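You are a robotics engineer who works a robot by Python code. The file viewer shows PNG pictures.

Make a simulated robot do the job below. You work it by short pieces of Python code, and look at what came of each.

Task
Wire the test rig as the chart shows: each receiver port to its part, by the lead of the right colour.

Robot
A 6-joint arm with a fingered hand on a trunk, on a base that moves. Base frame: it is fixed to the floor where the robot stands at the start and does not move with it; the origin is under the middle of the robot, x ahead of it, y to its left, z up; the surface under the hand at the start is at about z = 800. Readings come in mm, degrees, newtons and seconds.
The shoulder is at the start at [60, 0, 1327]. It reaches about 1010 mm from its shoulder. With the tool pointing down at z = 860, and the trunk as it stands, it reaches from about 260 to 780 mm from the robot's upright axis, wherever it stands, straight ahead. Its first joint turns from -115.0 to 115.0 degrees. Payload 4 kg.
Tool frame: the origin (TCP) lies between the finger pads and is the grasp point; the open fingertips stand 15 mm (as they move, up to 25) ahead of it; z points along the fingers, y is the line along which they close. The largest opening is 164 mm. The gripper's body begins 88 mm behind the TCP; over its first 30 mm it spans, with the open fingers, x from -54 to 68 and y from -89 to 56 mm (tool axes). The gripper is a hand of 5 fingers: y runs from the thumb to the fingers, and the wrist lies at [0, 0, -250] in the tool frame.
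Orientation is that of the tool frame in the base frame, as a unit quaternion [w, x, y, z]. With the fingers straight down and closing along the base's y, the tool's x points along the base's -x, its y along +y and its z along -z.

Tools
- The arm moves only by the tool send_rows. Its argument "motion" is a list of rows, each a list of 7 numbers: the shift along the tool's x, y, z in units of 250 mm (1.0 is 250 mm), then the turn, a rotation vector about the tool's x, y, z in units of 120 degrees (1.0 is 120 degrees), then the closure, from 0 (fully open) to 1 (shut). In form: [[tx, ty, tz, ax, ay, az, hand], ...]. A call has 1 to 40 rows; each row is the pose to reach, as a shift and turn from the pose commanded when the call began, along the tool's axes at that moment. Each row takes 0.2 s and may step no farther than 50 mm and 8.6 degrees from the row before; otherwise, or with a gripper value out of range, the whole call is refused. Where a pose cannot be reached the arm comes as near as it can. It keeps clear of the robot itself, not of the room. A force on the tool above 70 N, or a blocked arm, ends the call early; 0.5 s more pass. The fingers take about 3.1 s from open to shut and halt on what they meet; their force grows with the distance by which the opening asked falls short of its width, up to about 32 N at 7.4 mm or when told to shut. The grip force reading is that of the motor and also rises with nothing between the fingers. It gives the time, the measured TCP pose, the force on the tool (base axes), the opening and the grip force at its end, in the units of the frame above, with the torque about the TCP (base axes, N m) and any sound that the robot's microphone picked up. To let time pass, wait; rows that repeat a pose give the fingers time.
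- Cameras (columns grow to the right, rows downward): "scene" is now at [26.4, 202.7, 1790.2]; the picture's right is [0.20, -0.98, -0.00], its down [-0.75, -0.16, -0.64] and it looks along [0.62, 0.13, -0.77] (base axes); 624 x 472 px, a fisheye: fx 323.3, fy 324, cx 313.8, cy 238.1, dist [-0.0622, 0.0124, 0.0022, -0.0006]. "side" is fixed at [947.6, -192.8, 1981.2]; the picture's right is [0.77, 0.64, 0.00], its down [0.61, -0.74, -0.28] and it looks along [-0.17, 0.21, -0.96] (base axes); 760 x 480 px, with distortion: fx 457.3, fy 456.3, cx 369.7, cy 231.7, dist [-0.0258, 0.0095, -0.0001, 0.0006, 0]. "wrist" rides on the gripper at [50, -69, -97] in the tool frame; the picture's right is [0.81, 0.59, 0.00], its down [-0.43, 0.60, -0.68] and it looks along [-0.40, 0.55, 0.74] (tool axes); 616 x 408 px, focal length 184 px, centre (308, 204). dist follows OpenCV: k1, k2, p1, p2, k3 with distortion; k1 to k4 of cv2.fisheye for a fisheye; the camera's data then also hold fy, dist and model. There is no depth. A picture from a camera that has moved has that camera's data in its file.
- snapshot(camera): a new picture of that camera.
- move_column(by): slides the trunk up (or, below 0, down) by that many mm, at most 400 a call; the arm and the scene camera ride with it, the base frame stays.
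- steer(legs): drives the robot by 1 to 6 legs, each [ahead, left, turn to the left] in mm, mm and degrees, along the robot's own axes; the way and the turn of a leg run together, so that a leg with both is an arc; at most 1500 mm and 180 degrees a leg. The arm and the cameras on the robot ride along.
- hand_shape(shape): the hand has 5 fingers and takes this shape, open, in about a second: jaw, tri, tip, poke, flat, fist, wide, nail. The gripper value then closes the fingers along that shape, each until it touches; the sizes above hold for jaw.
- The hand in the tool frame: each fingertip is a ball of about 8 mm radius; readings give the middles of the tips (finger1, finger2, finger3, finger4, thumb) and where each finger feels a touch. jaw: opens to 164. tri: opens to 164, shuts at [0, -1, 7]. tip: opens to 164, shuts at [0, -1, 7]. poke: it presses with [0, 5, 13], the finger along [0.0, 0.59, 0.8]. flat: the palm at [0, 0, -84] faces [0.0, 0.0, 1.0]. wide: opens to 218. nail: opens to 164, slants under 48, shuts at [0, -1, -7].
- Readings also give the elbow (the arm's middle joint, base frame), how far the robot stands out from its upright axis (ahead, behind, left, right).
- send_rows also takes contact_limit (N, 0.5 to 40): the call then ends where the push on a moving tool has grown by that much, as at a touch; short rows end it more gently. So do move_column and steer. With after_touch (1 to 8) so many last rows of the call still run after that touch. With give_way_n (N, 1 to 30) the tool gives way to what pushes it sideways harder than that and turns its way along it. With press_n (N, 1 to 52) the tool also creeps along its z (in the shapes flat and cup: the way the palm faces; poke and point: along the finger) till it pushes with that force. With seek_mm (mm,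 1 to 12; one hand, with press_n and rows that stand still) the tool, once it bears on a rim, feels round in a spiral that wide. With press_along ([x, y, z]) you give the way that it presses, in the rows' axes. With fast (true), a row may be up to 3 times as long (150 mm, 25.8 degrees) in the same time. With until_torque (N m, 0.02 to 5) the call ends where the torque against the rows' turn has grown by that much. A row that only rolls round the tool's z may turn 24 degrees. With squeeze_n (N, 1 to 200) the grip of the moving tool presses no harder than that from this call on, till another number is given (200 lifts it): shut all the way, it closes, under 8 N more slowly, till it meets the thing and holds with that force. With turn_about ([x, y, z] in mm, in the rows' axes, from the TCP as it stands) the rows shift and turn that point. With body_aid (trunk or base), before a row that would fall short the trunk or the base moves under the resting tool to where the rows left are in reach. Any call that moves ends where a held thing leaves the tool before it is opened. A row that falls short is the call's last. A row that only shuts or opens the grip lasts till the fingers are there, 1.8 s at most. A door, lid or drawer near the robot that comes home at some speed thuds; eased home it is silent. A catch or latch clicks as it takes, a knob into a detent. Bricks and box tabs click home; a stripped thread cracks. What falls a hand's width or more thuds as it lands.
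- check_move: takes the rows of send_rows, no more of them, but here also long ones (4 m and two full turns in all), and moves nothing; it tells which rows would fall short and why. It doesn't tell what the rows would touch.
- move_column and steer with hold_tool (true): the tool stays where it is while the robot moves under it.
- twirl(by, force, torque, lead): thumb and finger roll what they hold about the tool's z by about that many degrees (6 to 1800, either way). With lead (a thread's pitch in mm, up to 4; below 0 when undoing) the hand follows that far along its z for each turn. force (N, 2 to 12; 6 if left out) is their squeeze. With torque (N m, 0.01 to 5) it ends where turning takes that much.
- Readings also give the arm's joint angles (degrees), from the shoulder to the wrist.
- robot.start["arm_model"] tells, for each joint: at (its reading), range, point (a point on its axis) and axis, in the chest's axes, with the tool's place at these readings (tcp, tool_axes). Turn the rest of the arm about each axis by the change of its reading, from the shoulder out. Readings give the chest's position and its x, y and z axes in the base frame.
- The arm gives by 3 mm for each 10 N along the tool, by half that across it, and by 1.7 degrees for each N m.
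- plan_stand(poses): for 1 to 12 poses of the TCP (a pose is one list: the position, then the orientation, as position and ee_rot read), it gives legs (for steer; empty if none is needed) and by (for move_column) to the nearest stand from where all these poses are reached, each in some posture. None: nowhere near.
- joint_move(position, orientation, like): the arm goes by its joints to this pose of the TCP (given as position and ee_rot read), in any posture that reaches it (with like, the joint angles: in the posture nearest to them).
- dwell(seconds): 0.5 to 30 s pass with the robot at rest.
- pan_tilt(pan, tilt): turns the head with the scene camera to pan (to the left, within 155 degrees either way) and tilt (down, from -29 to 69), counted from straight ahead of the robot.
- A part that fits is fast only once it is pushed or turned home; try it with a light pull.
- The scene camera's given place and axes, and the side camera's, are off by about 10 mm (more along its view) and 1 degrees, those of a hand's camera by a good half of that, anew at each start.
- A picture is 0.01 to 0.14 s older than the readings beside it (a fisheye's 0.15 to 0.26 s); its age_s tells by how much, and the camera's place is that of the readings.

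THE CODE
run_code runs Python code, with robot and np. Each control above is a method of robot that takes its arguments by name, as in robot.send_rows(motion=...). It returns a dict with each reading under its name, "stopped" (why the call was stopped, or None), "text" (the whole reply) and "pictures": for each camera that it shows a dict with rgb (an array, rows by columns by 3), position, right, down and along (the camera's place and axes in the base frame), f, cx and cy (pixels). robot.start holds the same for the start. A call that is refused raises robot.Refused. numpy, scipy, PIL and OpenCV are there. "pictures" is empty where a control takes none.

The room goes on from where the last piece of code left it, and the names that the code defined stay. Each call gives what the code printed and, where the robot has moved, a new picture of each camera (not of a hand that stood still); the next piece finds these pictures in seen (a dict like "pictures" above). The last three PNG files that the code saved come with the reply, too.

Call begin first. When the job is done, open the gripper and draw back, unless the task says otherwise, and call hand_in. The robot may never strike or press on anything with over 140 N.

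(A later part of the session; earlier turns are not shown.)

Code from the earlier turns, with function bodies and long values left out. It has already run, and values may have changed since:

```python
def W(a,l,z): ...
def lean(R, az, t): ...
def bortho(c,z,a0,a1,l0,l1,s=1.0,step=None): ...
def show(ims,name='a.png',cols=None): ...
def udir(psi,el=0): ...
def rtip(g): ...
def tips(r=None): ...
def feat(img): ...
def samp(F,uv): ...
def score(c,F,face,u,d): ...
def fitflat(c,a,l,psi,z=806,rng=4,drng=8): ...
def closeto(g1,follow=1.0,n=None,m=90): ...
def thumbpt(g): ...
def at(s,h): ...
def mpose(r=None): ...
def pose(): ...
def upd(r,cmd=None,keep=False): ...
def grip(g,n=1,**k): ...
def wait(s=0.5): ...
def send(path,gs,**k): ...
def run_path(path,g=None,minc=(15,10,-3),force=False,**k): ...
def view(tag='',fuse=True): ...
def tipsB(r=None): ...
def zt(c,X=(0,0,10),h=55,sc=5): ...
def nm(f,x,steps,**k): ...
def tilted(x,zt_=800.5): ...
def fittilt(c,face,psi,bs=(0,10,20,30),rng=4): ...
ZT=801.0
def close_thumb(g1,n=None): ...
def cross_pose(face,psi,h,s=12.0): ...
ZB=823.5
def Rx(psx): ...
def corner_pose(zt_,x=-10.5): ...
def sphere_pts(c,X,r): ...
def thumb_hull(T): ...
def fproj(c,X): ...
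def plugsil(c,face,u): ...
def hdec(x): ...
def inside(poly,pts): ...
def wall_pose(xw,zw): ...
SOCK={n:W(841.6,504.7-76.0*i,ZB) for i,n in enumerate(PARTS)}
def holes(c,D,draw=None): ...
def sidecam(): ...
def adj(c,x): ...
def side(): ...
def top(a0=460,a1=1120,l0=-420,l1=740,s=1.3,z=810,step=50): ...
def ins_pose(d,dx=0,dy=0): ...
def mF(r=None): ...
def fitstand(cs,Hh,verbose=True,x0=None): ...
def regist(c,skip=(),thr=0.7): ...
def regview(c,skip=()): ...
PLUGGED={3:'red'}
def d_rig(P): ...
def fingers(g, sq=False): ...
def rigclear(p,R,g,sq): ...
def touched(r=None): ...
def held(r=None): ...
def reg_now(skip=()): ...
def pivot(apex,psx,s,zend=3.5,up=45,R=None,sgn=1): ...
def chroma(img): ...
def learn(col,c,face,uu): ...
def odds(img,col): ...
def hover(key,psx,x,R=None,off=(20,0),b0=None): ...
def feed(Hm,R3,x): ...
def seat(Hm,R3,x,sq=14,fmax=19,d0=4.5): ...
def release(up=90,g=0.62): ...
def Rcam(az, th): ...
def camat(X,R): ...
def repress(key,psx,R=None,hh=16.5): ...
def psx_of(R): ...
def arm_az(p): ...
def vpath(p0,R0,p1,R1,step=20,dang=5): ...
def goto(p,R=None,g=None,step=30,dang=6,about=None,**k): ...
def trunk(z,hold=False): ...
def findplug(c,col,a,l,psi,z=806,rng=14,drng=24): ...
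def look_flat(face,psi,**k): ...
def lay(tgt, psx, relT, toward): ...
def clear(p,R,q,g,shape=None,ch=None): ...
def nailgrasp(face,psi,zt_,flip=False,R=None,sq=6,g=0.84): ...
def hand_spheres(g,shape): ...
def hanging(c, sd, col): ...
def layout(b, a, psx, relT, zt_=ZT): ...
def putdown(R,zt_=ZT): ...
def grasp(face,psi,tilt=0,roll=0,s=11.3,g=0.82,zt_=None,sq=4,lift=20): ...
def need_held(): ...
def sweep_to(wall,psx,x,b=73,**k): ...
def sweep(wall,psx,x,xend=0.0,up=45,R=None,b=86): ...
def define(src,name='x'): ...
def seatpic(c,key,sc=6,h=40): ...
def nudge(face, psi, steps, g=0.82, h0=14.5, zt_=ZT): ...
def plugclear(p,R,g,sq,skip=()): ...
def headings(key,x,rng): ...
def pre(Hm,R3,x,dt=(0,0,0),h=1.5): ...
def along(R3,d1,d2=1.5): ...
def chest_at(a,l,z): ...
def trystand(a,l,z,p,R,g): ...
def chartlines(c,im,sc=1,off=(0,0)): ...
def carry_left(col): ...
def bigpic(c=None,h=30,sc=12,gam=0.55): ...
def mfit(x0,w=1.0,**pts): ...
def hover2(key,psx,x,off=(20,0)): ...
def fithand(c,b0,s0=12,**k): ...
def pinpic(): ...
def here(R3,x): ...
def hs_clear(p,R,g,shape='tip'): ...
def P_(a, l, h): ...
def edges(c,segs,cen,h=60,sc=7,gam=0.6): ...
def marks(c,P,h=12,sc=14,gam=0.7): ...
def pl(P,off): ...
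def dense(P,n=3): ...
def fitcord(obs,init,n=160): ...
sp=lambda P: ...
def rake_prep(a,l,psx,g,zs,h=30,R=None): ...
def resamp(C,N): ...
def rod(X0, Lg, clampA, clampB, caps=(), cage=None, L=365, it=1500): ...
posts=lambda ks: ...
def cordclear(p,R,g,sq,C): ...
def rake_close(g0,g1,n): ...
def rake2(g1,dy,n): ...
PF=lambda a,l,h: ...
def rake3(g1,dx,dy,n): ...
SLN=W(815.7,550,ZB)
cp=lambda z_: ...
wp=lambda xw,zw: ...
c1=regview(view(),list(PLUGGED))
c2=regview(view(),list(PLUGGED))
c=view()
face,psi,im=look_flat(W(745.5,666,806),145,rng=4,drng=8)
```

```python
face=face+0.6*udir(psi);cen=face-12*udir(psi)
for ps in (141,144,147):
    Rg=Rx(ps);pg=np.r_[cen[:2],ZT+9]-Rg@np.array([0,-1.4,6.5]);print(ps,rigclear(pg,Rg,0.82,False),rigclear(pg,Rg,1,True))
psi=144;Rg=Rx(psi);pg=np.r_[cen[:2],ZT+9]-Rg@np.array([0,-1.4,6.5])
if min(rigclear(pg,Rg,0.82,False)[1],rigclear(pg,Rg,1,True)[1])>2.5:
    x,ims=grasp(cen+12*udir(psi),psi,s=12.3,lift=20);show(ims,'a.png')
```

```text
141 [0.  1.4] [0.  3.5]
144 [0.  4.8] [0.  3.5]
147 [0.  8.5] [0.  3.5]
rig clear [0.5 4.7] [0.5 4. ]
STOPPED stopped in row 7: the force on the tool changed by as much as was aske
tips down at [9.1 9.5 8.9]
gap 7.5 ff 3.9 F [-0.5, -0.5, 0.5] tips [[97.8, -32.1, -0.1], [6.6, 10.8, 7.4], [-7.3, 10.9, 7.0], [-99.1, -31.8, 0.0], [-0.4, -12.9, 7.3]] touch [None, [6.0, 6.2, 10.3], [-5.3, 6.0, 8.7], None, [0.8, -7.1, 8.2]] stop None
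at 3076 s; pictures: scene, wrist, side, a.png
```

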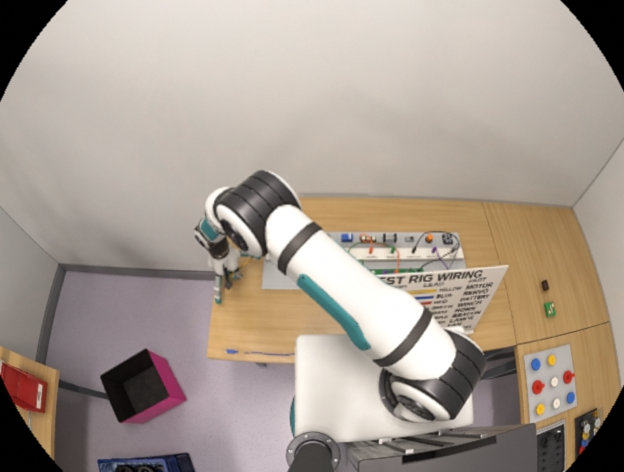

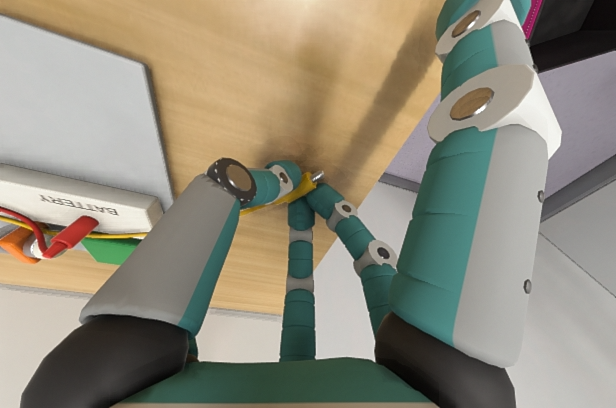

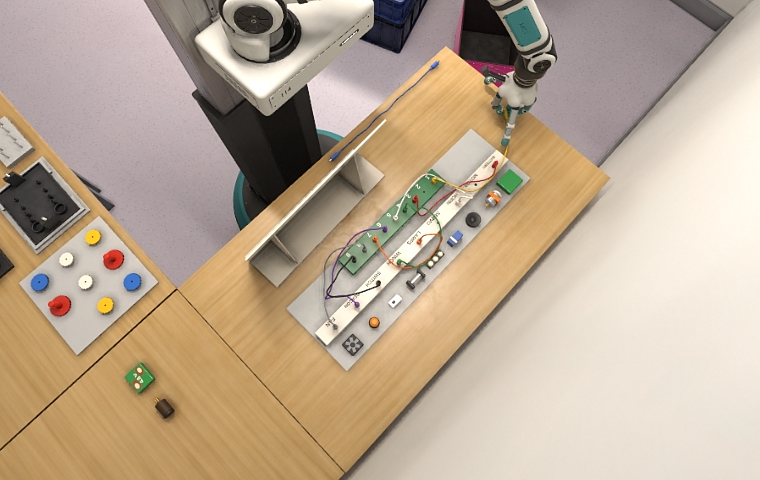

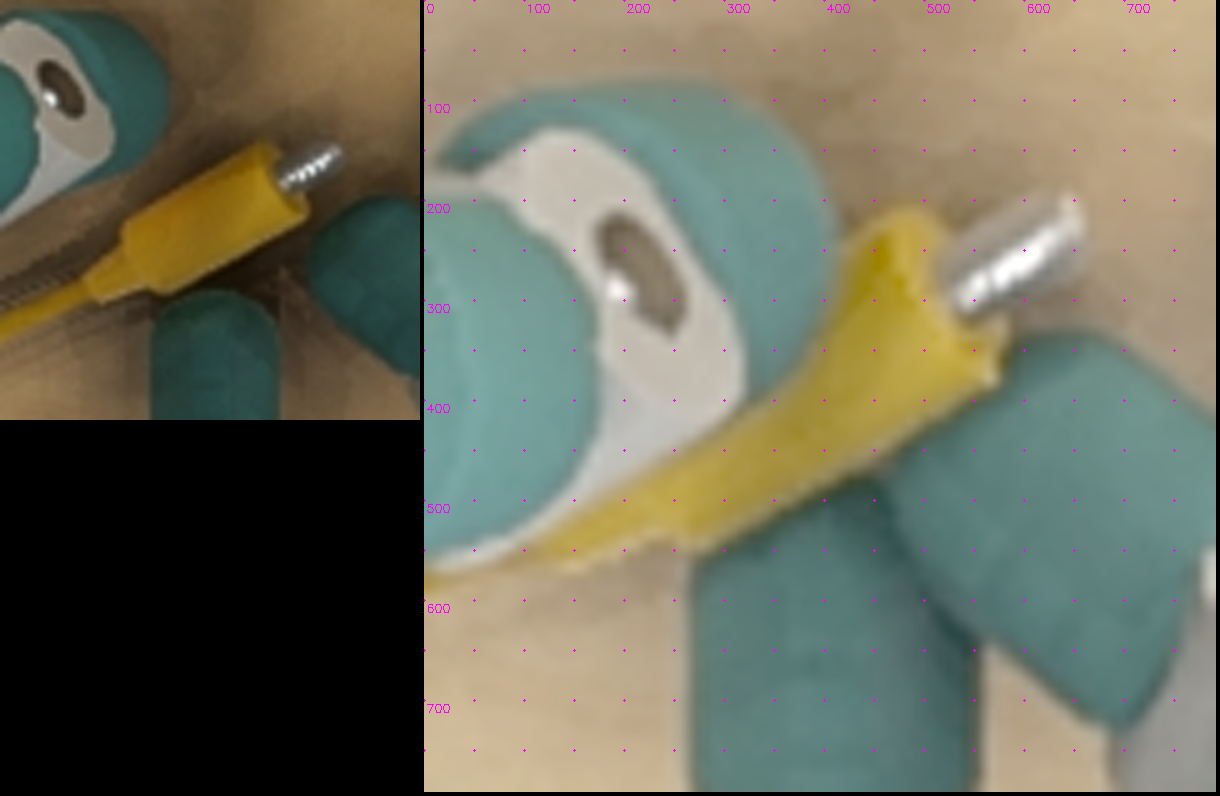

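```python
x,im0=mfit([3,0,4,11,0],ball=(628,233),face=(525,292),rear=(225,478))
R1=lean(Rx(151),331,6);dB=W(-2.5,0.4,0)-W(0,0,0);xc=-8.0;yc=-0.5
cp=lambda z_:(SLN+dB-R1@np.array([xc,yc,z_]),R1)
p,R=pose();goto(W(770,635,880),R,step=8);goto(*cp(65),step=8,dang=3);goto(*cp(50),step=6);c=reg_now();need_held()
show(marks(c,[W(815.7,550,805.5)+dB,W(815.7,530,ZB)+dB,SOCK['MOTOR']])+[zt(c,h=60,sc=4)],'a.png');tips()
```

```text
mfit [ 3.6  1.1  4.3 11.   0.3] 0.5 tip [20.6 -0.6 12.1] centre [-0.3 -1.  10.8]
reg None
gap 7.4 ff 4.3 F [0.8, -0.6, -0.5] tips [[96.2, -32.2, 1.8], [6.6, 10.0, 7.1], [-8.0, 10.3, 6.6], [-97.4, -32.0, 1.2], [-0.4, -12.9, 7.3]] touch [None, [6.3, 5.0, 8.7], [-7.1, 4.6, 8.0], None, [-0.2, -7.0, 8.7]] stop None
at 3082 s; pictures: scene, wrist, side, a.png
```

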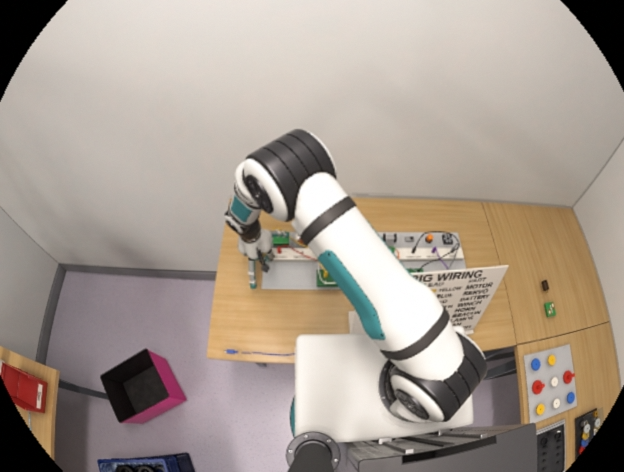

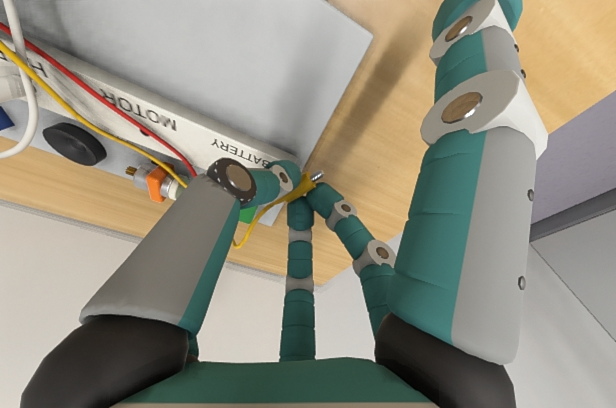

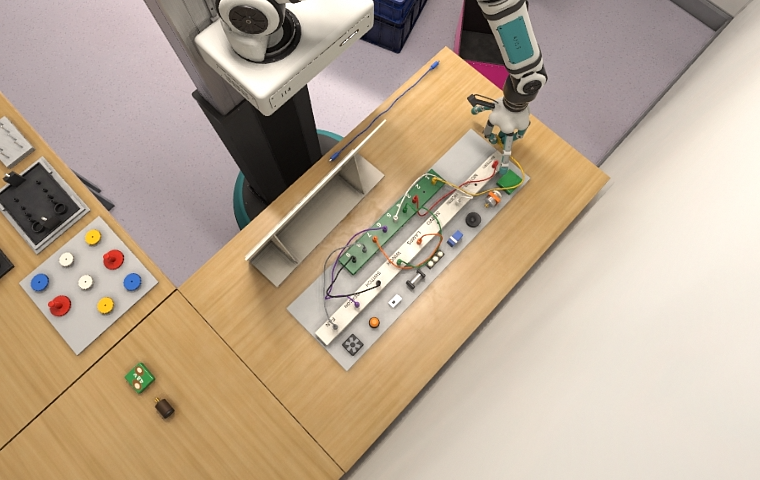

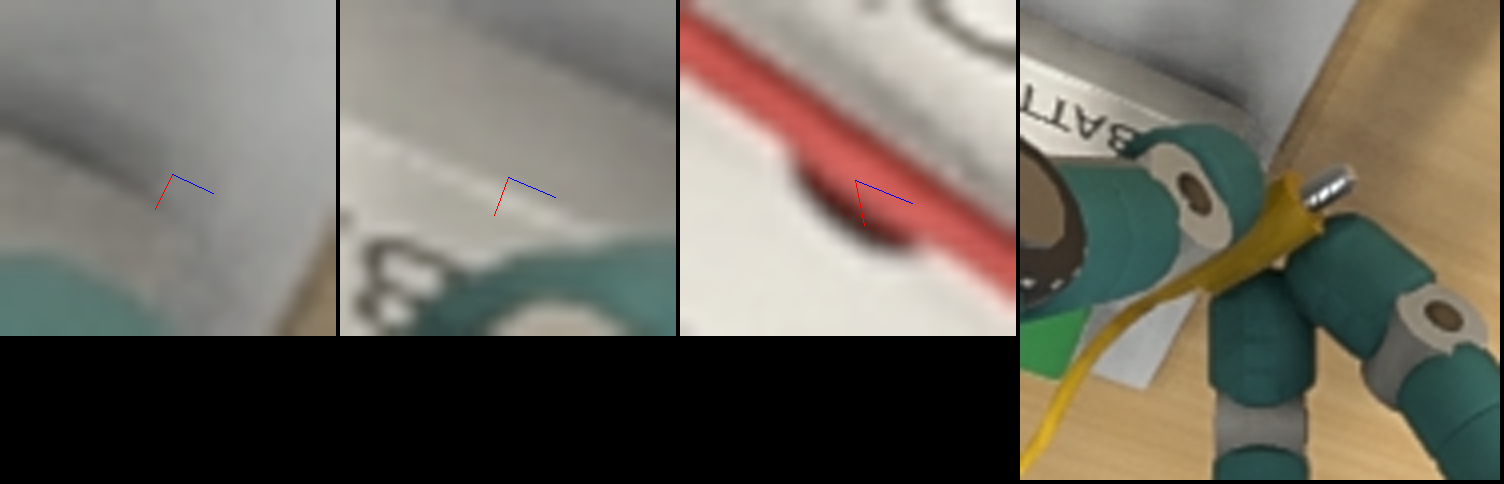

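```python
dB=W(-1.5,0,0)-W(0,0,0)
goto(*cp(26),step=6);goto(*cp(20),step=3);ims=[]
for z_ in (14,11.5,9.5):
    goto(*cp(z_),step=1.2,contact_limit=12,minc=(10,5,-10));wait();tips();F=mF();print('  tool frame F',R1.T@F)
    ims.append(bigpic(view(fuse=False),h=36,sc=9))
    if F[2]>10 or abs((R1.T@F)[1])>2.5: break
show(ims,'a.png')
```

```text
gap 6.7 ff 4.3 F [-1.8, 2.5, 6.0] tips [[96.2, -32.2, 1.8], [6.9, 9.7, 8.0], [-7.1, 9.9, 6.8], [-97.4, -32.0, 1.2], [-0.4, -12.9, 7.3]] touch [None, [5.7, 5.0, 9.3], [-6.8, 5.0, 8.0], None, [-0.3, -8.3, 8.7]] stop None
  tool frame F [ 2.   0.5 -6.2]
gap 6.7 ff 4.0 F [-2.5, 1.2, 4.9] tips [[96.2, -32.2, 1.8], [6.4, 9.8, 7.1], [-7.1, 9.9, 6.8], [-97.4, -32.0, 1.2], [-0.4, -12.9, 7.3]] touch [None, [4.7, 5.7, 8.9], [-5.8, 4.4, 6.9], None, [0.1, -7.7, 8.0]] stop None
  tool frame F [ 2.6 -1.1 -5. ]
gap 6.5 ff 4.1 F [-2.4, 0.2, 2.5] tips [[96.2, -32.2, 1.8], [6.8, 9.6, 6.7], [-7.8, 10.0, 5.8], [-97.4, -32.0, 1.2], [-0.4, -12.9, 7.3]] touch [None, [3.8, 3.8, 9.5], [-6.1, 4.8, 5.8], None, [-0.7, -7.3, 7.7]] stop None
  tool frame F [ 2.5 -1.4 -1.7]
at 3089 s; pictures: scene, wrist, side, a.png
```

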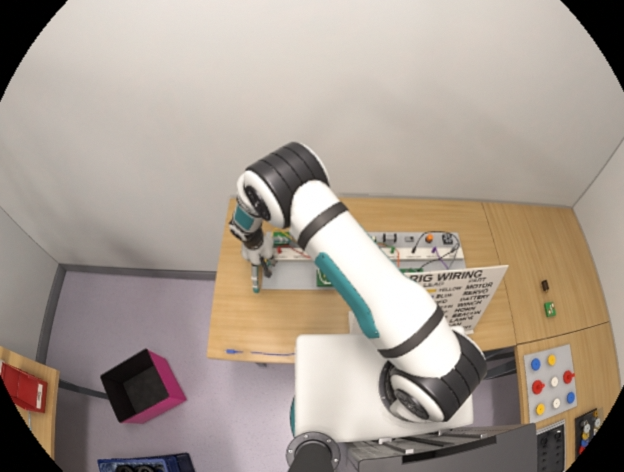

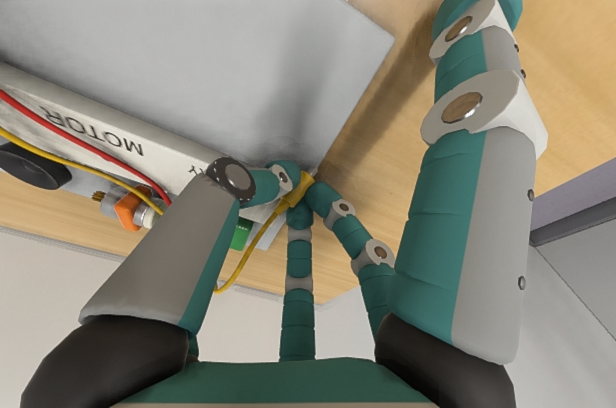

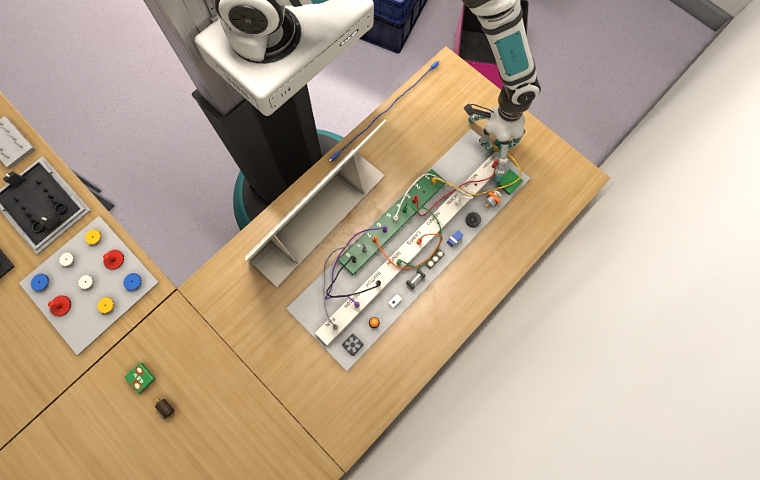

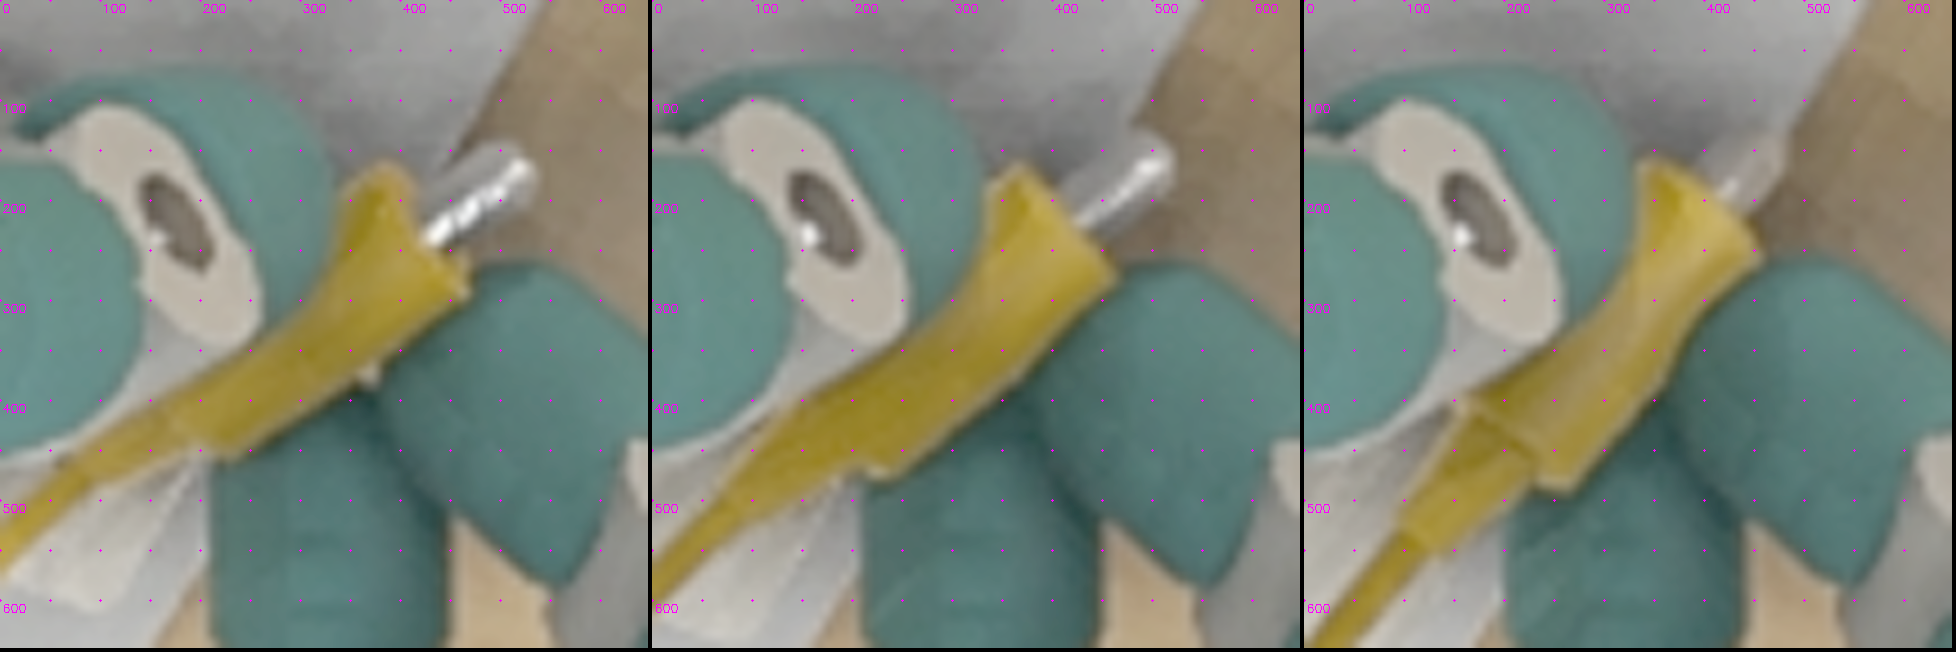

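```python
x,im0=mfit([44,0,1.5,12,0],ball=(448,163),rear=(211,447),cone=(124,545))
goto(*cp(8.0),step=1.0,contact_limit=12,minc=(10,5,-10));wait();tips();F=mF();print('  tool frame F',R1.T@F)
show([im0,bigpic(view(fuse=False),h=36,sc=9)],'a.png')
```

```text
mfit [49.5  5.2  2.2 13.   0.2] 0.7 tip [13.2  1.  25.4] centre [-1.7 -1.1  7.9]
gap 6.5 ff 4.4 F [-5.0, 0.9, 3.4] tips [[96.2, -32.2, 1.8], [6.8, 9.6, 6.7], [-8.1, 8.5, 6.9], [-97.4, -32.0, 1.2], [-0.4, -12.9, 7.3]] touch [None, [3.7, 3.6, 8.7], [-5.9, 3.6, 5.8], None, [-0.6, -8.1, 7.8]] stop None
  tool frame F [ 3.7 -2.4 -4.3]
at 3090 s; pictures: scene, wrist, side, a.png
```

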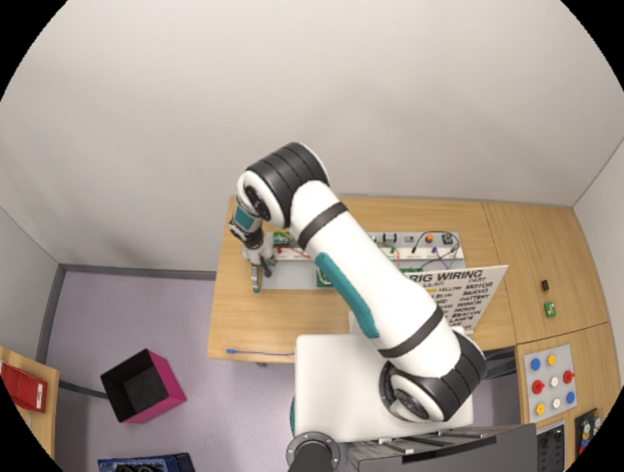

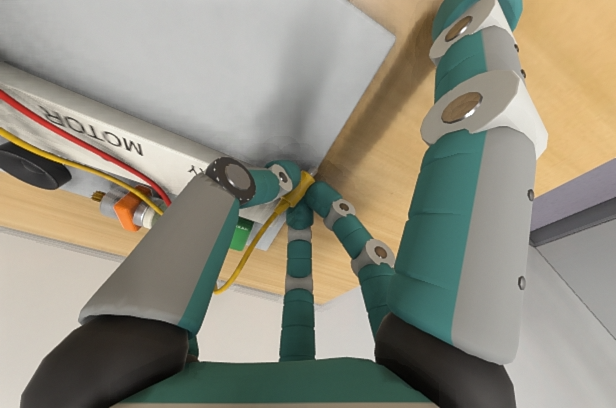

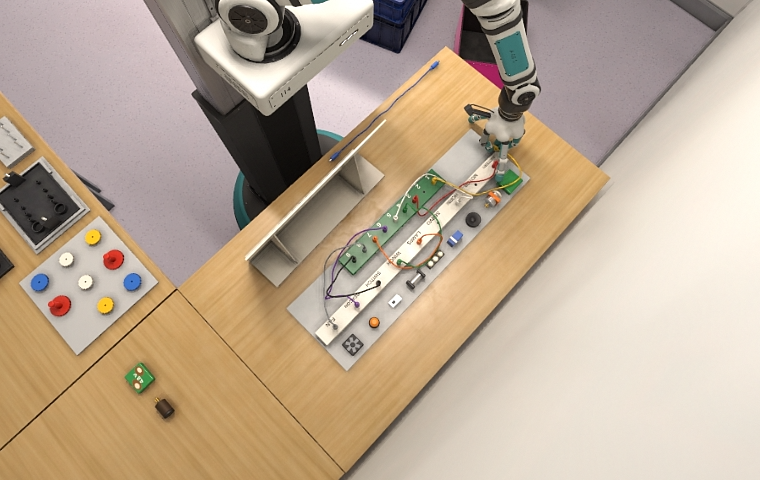

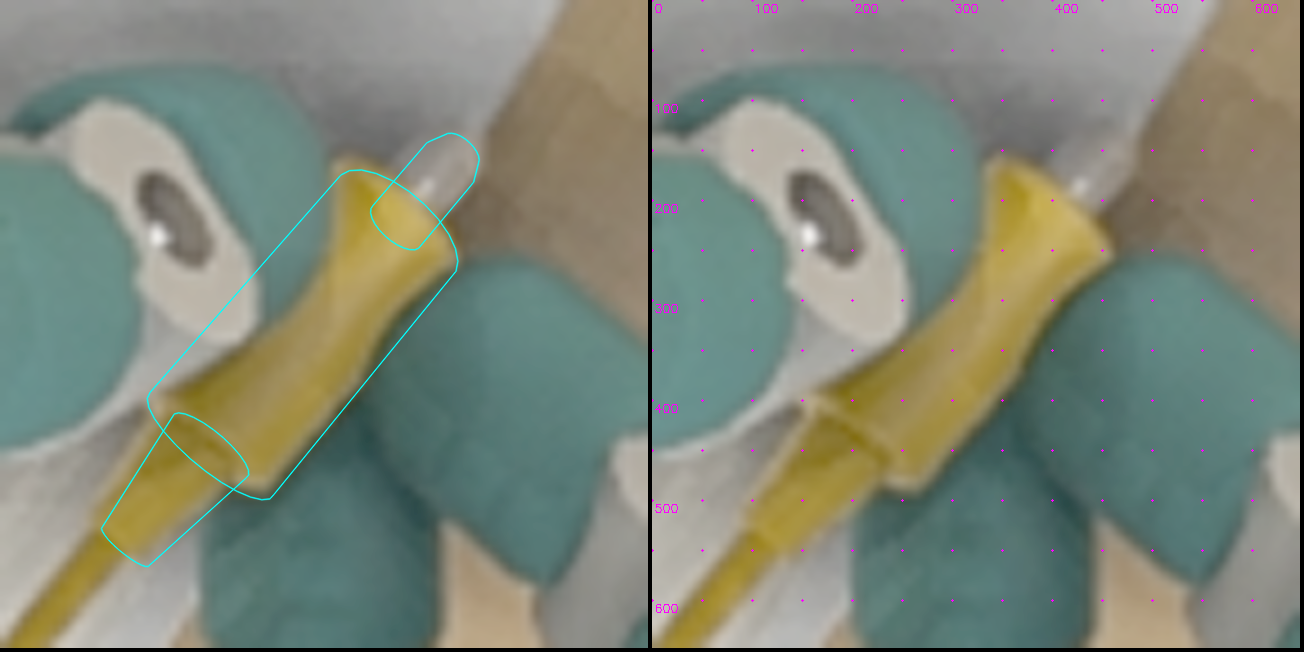

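```python
ims=[]
for k in range(2):
    p,_=pose();goto(p+R1@np.array([-0.75,0,0.85]),R1,step=0.6,contact_limit=12,minc=(10,5,-10));wait();tips();F=mF();print('  tool frame F',R1.T@F)
    ims.append(bigpic(view(fuse=False),h=36,sc=9))
    if np.linalg.norm(F)>10: break
show(ims,'a.png')
```

```text
gap 6.5 ff 4.5 F [-5.6, 3.2, 4.8] tips [[96.2, -32.2, 1.8], [6.6, 7.8, 7.0], [-8.1, 8.5, 6.9], [-97.4, -32.0, 1.2], [-0.4, -12.9, 7.3]] touch [None, [4.4, 3.7, 9.1], [-5.4, 4.4, 5.9], None, [-1.0, -7.8, 7.5]] stop None
  tool frame F [ 5.3 -2.1 -5.7]
gap 8.1 ff 3.9 F [-6.0, 1.2, 6.3] tips [[96.2, -32.2, 1.8], [7.3, 8.0, 6.2], [-7.4, 8.7, 5.8], [-97.4, -32.0, 1.2], [-0.4, -12.9, 7.3]] touch [None, [4.8, 4.1, 8.0], [-5.2, 3.7, 6.8], None, [0.4, -8.4, 6.7]] stop None
  tool frame F [ 5.8 -3.1 -7.1]
at 3092 s; pictures: scene, wrist, side, a.png
```

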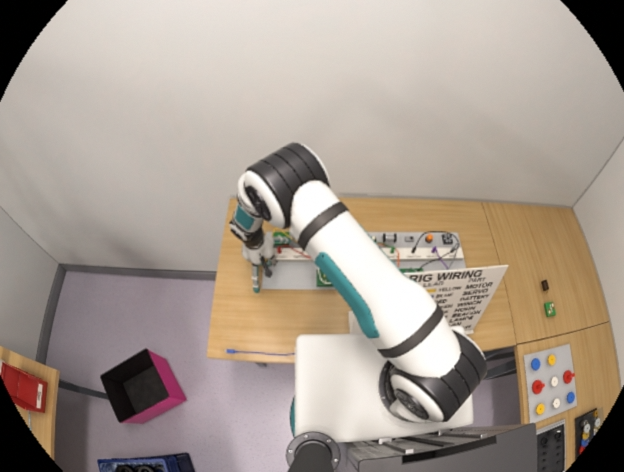

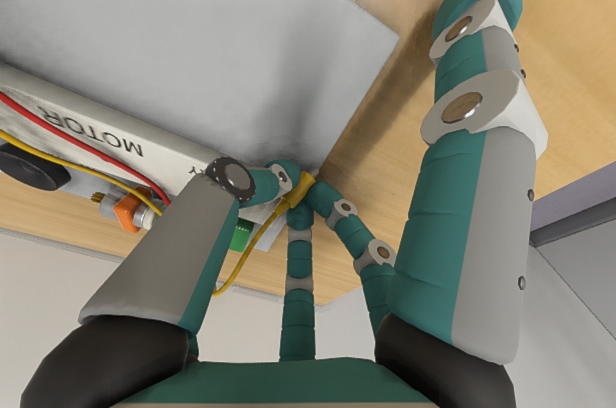

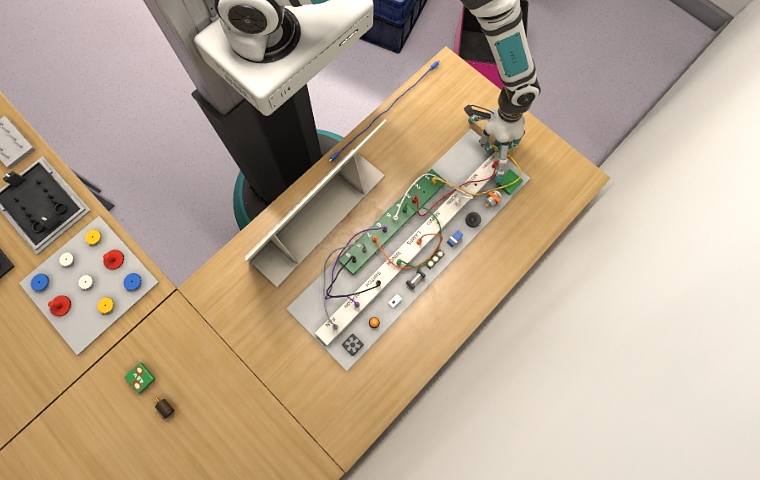

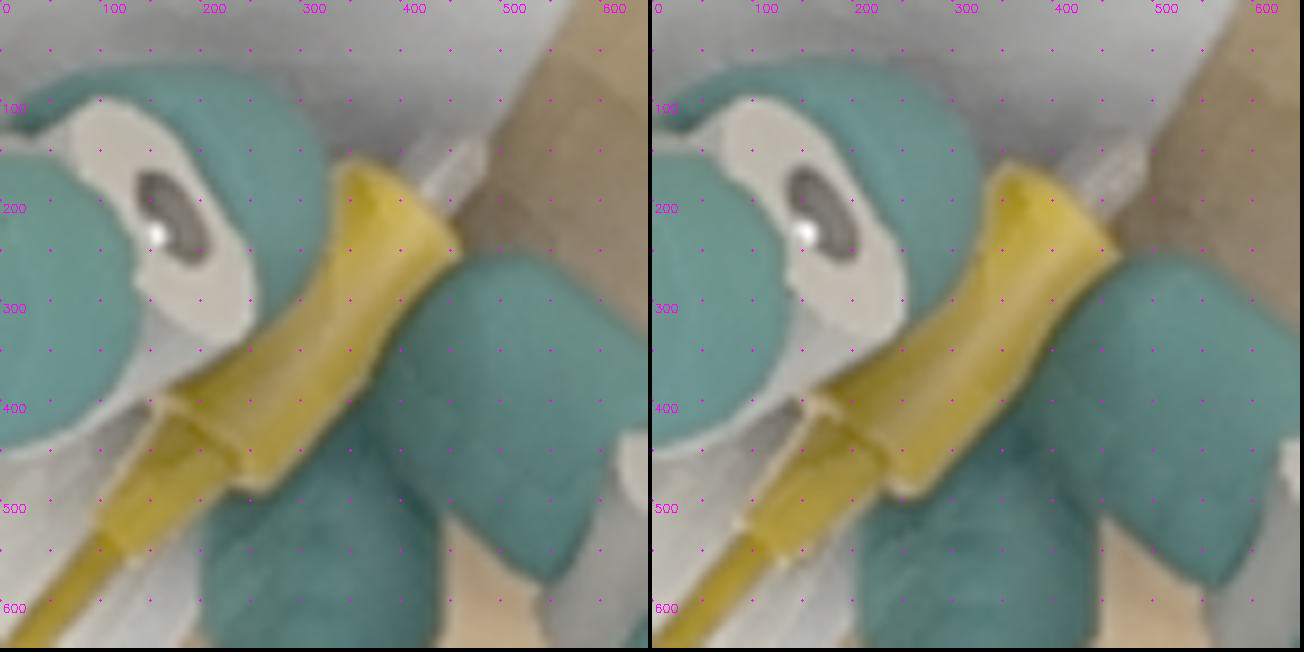

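```python
p,_=pose();goto(p+R1@np.array([-0.6,0,0.65]),R1,step=0.5,contact_limit=12,minc=(10,5,-10));wait();tips();print('  tool frame F',R1.T@mF())
p,_=pose();goto(p+R1@np.array([2.5,0,-4.5]),R1,step=1.2,minc=(10,5,-10));wait();tips()
goto(p+R1@np.array([3,0,-20]),R1,step=4,minc=(10,5,-10));wait();tips()
show([bigpic(view(fuse=False),h=36,sc=11)],'a.png')
```

```text
gap 9.2 ff 4.1 F [-7.3, 0.0, 5.8] tips [[96.2, -32.2, 1.8], [8.2, 8.7, 5.9], [-7.4, 8.7, 5.8], [-97.4, -32.0, 1.2], [-0.4, -12.9, 7.3]] touch [None, [5.1, 3.9, 7.7], [-6.1, 4.9, 5.5], None, [-0.7, -8.2, 7.2]] stop None
  tool frame F [ 5.7 -4.  -6.2]
gap 8.8 ff 3.9 F [0.2, -0.7, -0.2] tips [[96.2, -32.2, 1.8], [5.6, 10.2, 6.4], [-8.7, 9.6, 6.8], [-97.4, -32.0, 1.2], [-0.4, -12.6, 7.0]] touch [None, [4.1, 5.0, 8.0], [-6.2, 6.2, 5.8], None, [-1.7, -7.0, 7.1]] stop None
gap 7.8 ff 3.9 F [-0.8, 0.7, -0.4] tips [[96.2, -32.2, 1.8], [7.2, 10.5, 7.3], [-7.6, 10.7, 7.1], [-97.4, -32.0, 1.2], [-0.1, -12.4, 7.5]] touch [None, [5.0, 5.6, 9.1], [-5.8, 5.5, 6.2], None, [-1.5, -5.9, 7.1]] stop None
at 3097 s; pictures: scene, wrist, side, a.png
```

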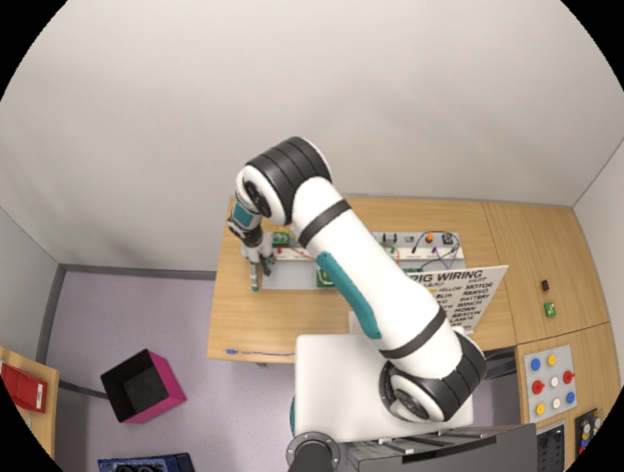

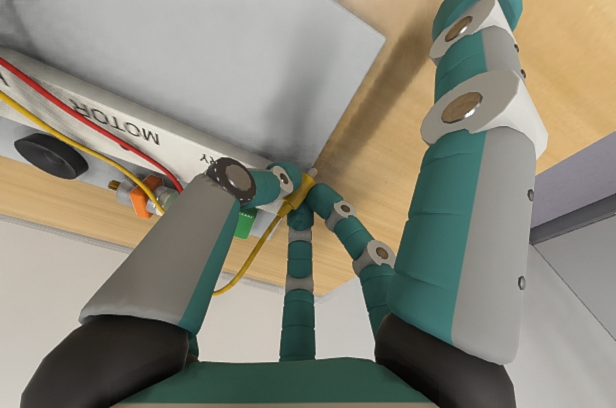

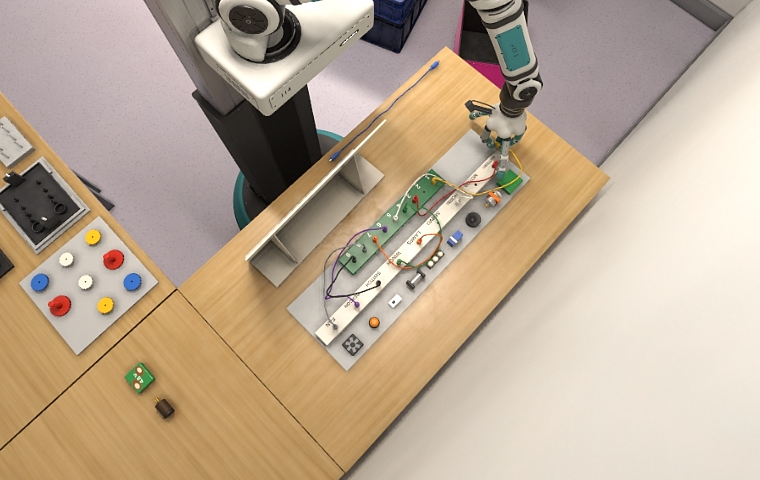

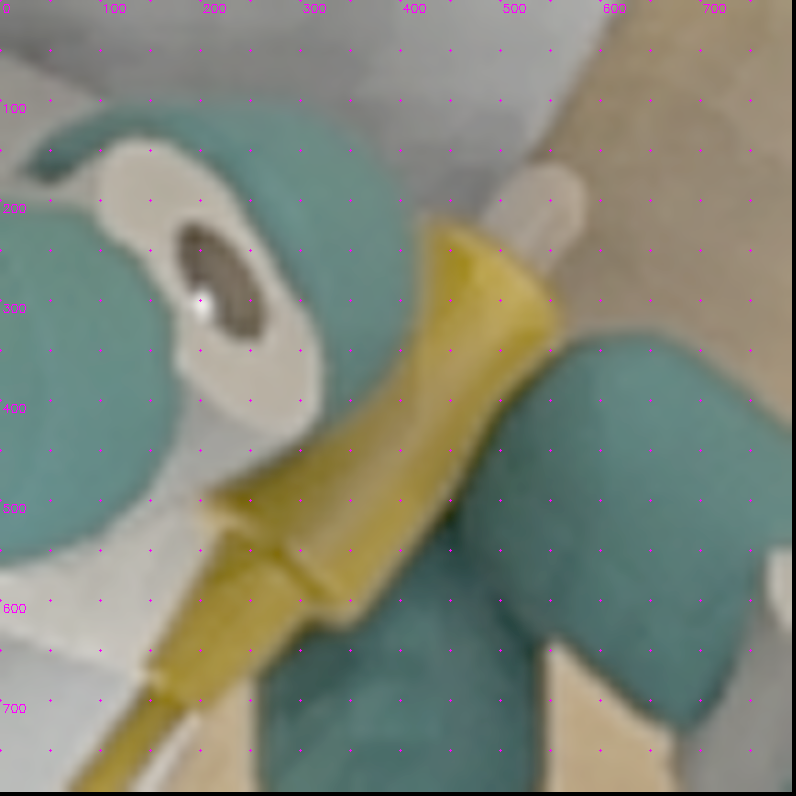

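```python
x,im0=mfit([50,0,1.5,13,0],ball=(548,203),rear=(276,563),cone=(178,688))
goto(*cp(65),step=8);need_held()
x1,im=sweep_to(W(857.5,538,ZB),180,x,b=80,up=55)
show([im0,im],'a.png');tips()
```

```text
mfit [51.3  3.2  1.5 12.9  1.1] 0.3 tip [13.1  1.  25.3] centre [-1.2 -0.2  7.4]
reg None
hc [11.5  0.9 23.3] z0 20.3 xend 4.9 rig clear [ 4.3 26.3] [ 5.6 27.3]
gap 6.0 ff 2.9 F [0.1, -0.1, -0.4] tips [[101.5, -32.7, -2.1], [6.5, 7.3, 5.2], [-8.1, 10.9, 6.1], [-99.9, -32.5, -0.6], [0.2, -11.7, 7.0]] touch [None, [1.2, 4.6, 9.2], [-6.2, 6.1, 7.5], None, [-1.9, -6.2, 7.1]] stop None
at 3108 s; pictures: scene, wrist, side, a.png
```

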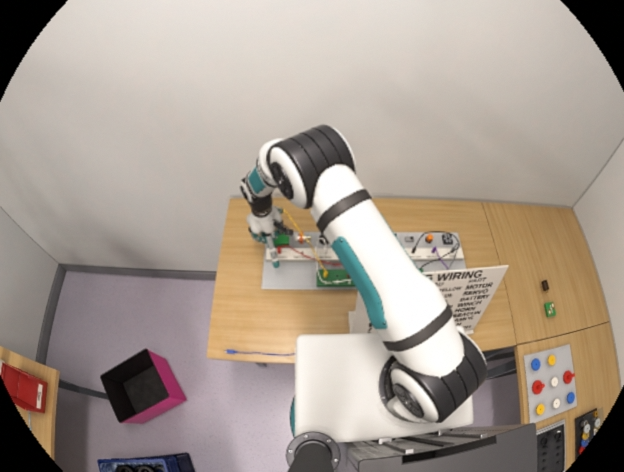

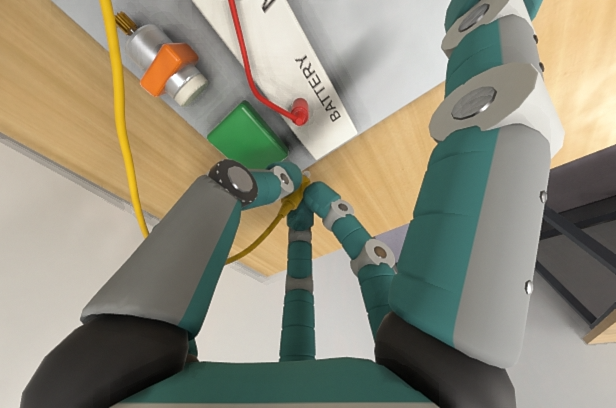

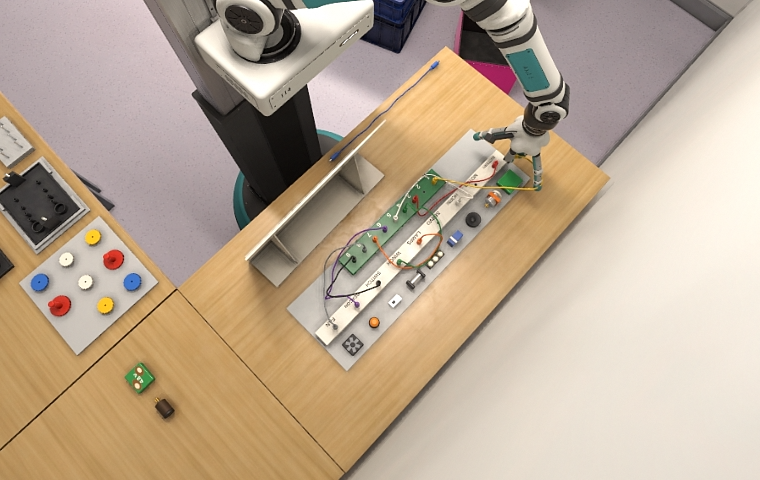

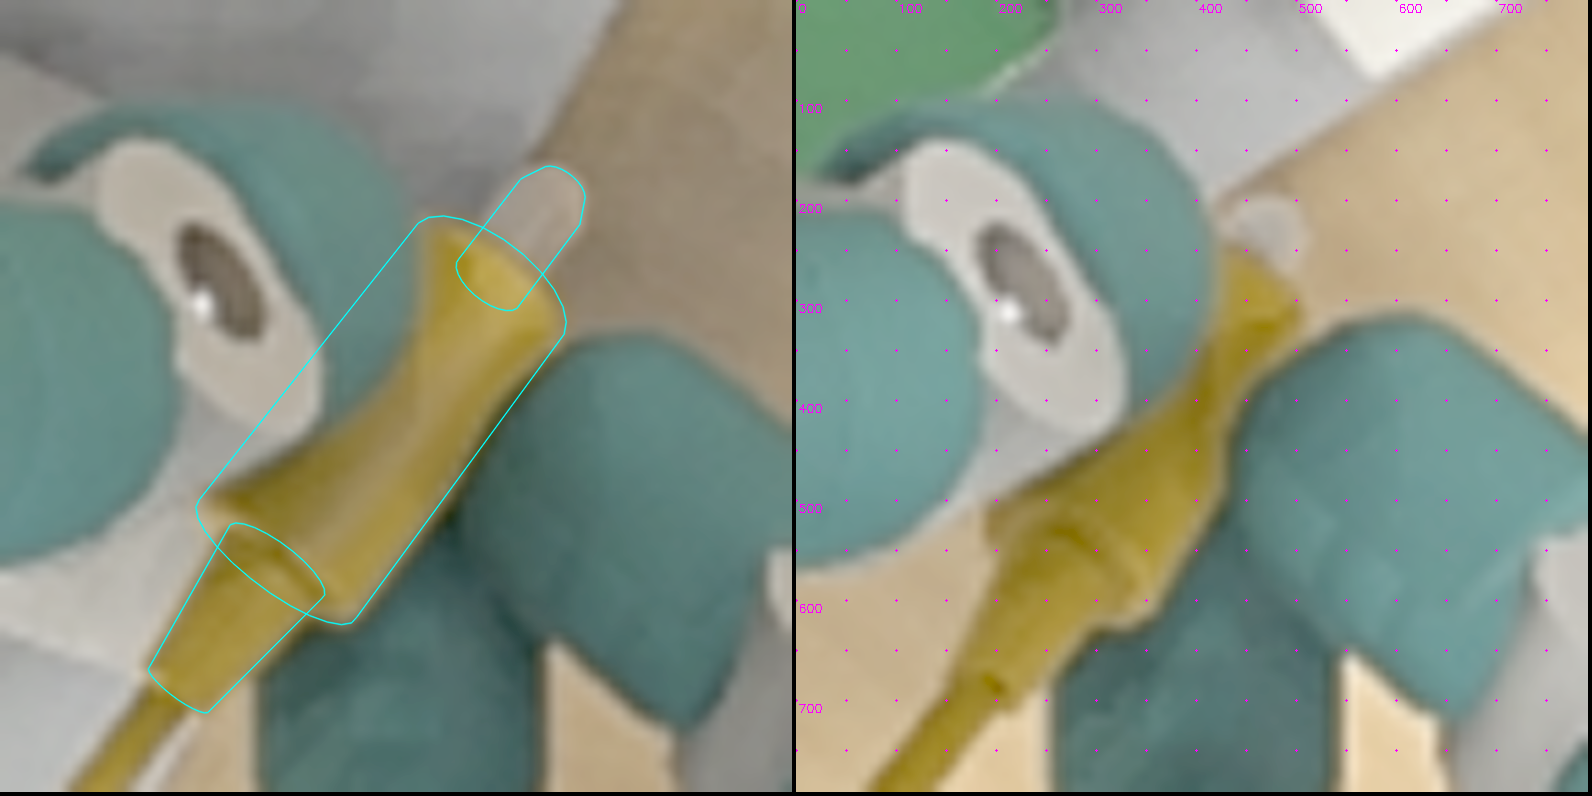

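```python
x,im0=mfit([68,12,3,12,0],w=0.5,ball=(474,230),rear=(274,567),cone=(179,688))
show([im0,top(700,1000,300,720,s=2,z=824)],'a.png')
```

```text
mfit [64.5  5.5  3.8 12.7  0.8] 7.3 tip [ 6.3  1.6 28.5] centre [-3.4 -0.5  8.1]
at 3108 s; pictures: a.png
```

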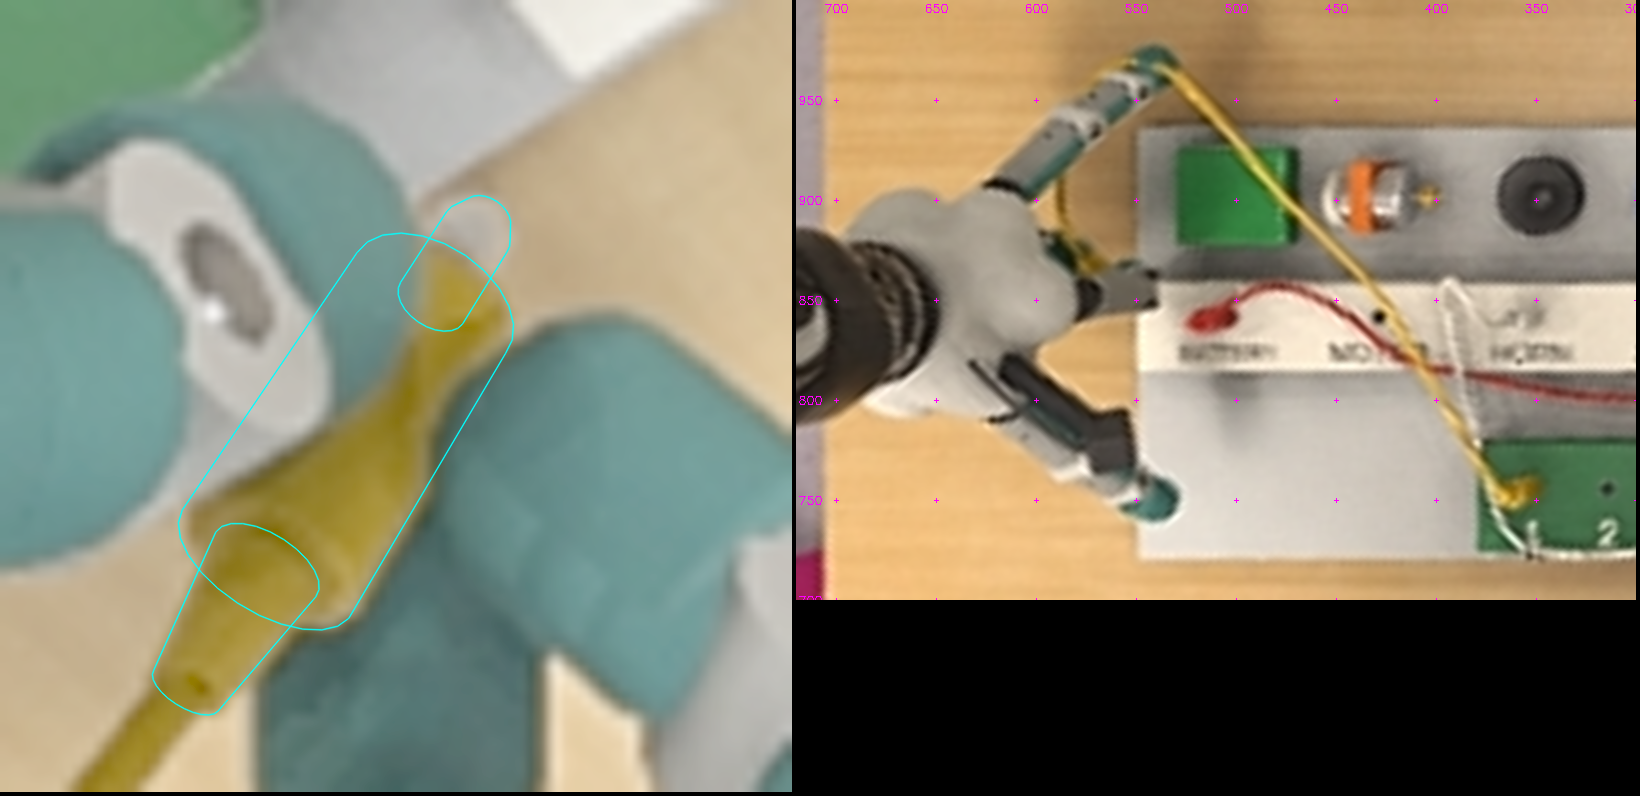

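```python
goto(W(840,490,900),Rx(160),step=9,dang=4);tips()
goto(W(830,455,925),Rx(100),step=9,dang=6);tips()
c=view();show([bigpic(c,h=36,sc=9),top(640,1000,250,620,s=1.8,z=824)],'a.png')
```

```text
gap 6.0 ff 3.0 F [0.5, -0.6, 0.0] tips [[101.5, -32.7, -2.1], [6.5, 7.3, 5.2], [-8.1, 10.9, 6.1], [-101.1, -32.4, -2.2], [0.2, -11.7, 7.0]] touch [None, [1.0, 5.0, 8.2], [-6.6, 6.0, 6.9], None, [-2.4, -5.8, 7.3]] stop None
gap 6.0 ff 3.3 F [-0.2, -0.3, -0.4] tips [[101.5, -32.7, -2.1], [6.5, 7.3, 5.2], [-8.1, 10.9, 6.1], [-101.1, -32.4, -2.2], [0.2, -11.7, 7.0]] touch [None, [1.3, 4.7, 7.7], [-5.8, 5.7, 7.0], None, [-1.7, -7.0, 7.2]] stop None
at 3113 s; pictures: scene, wrist, side, a.png
```

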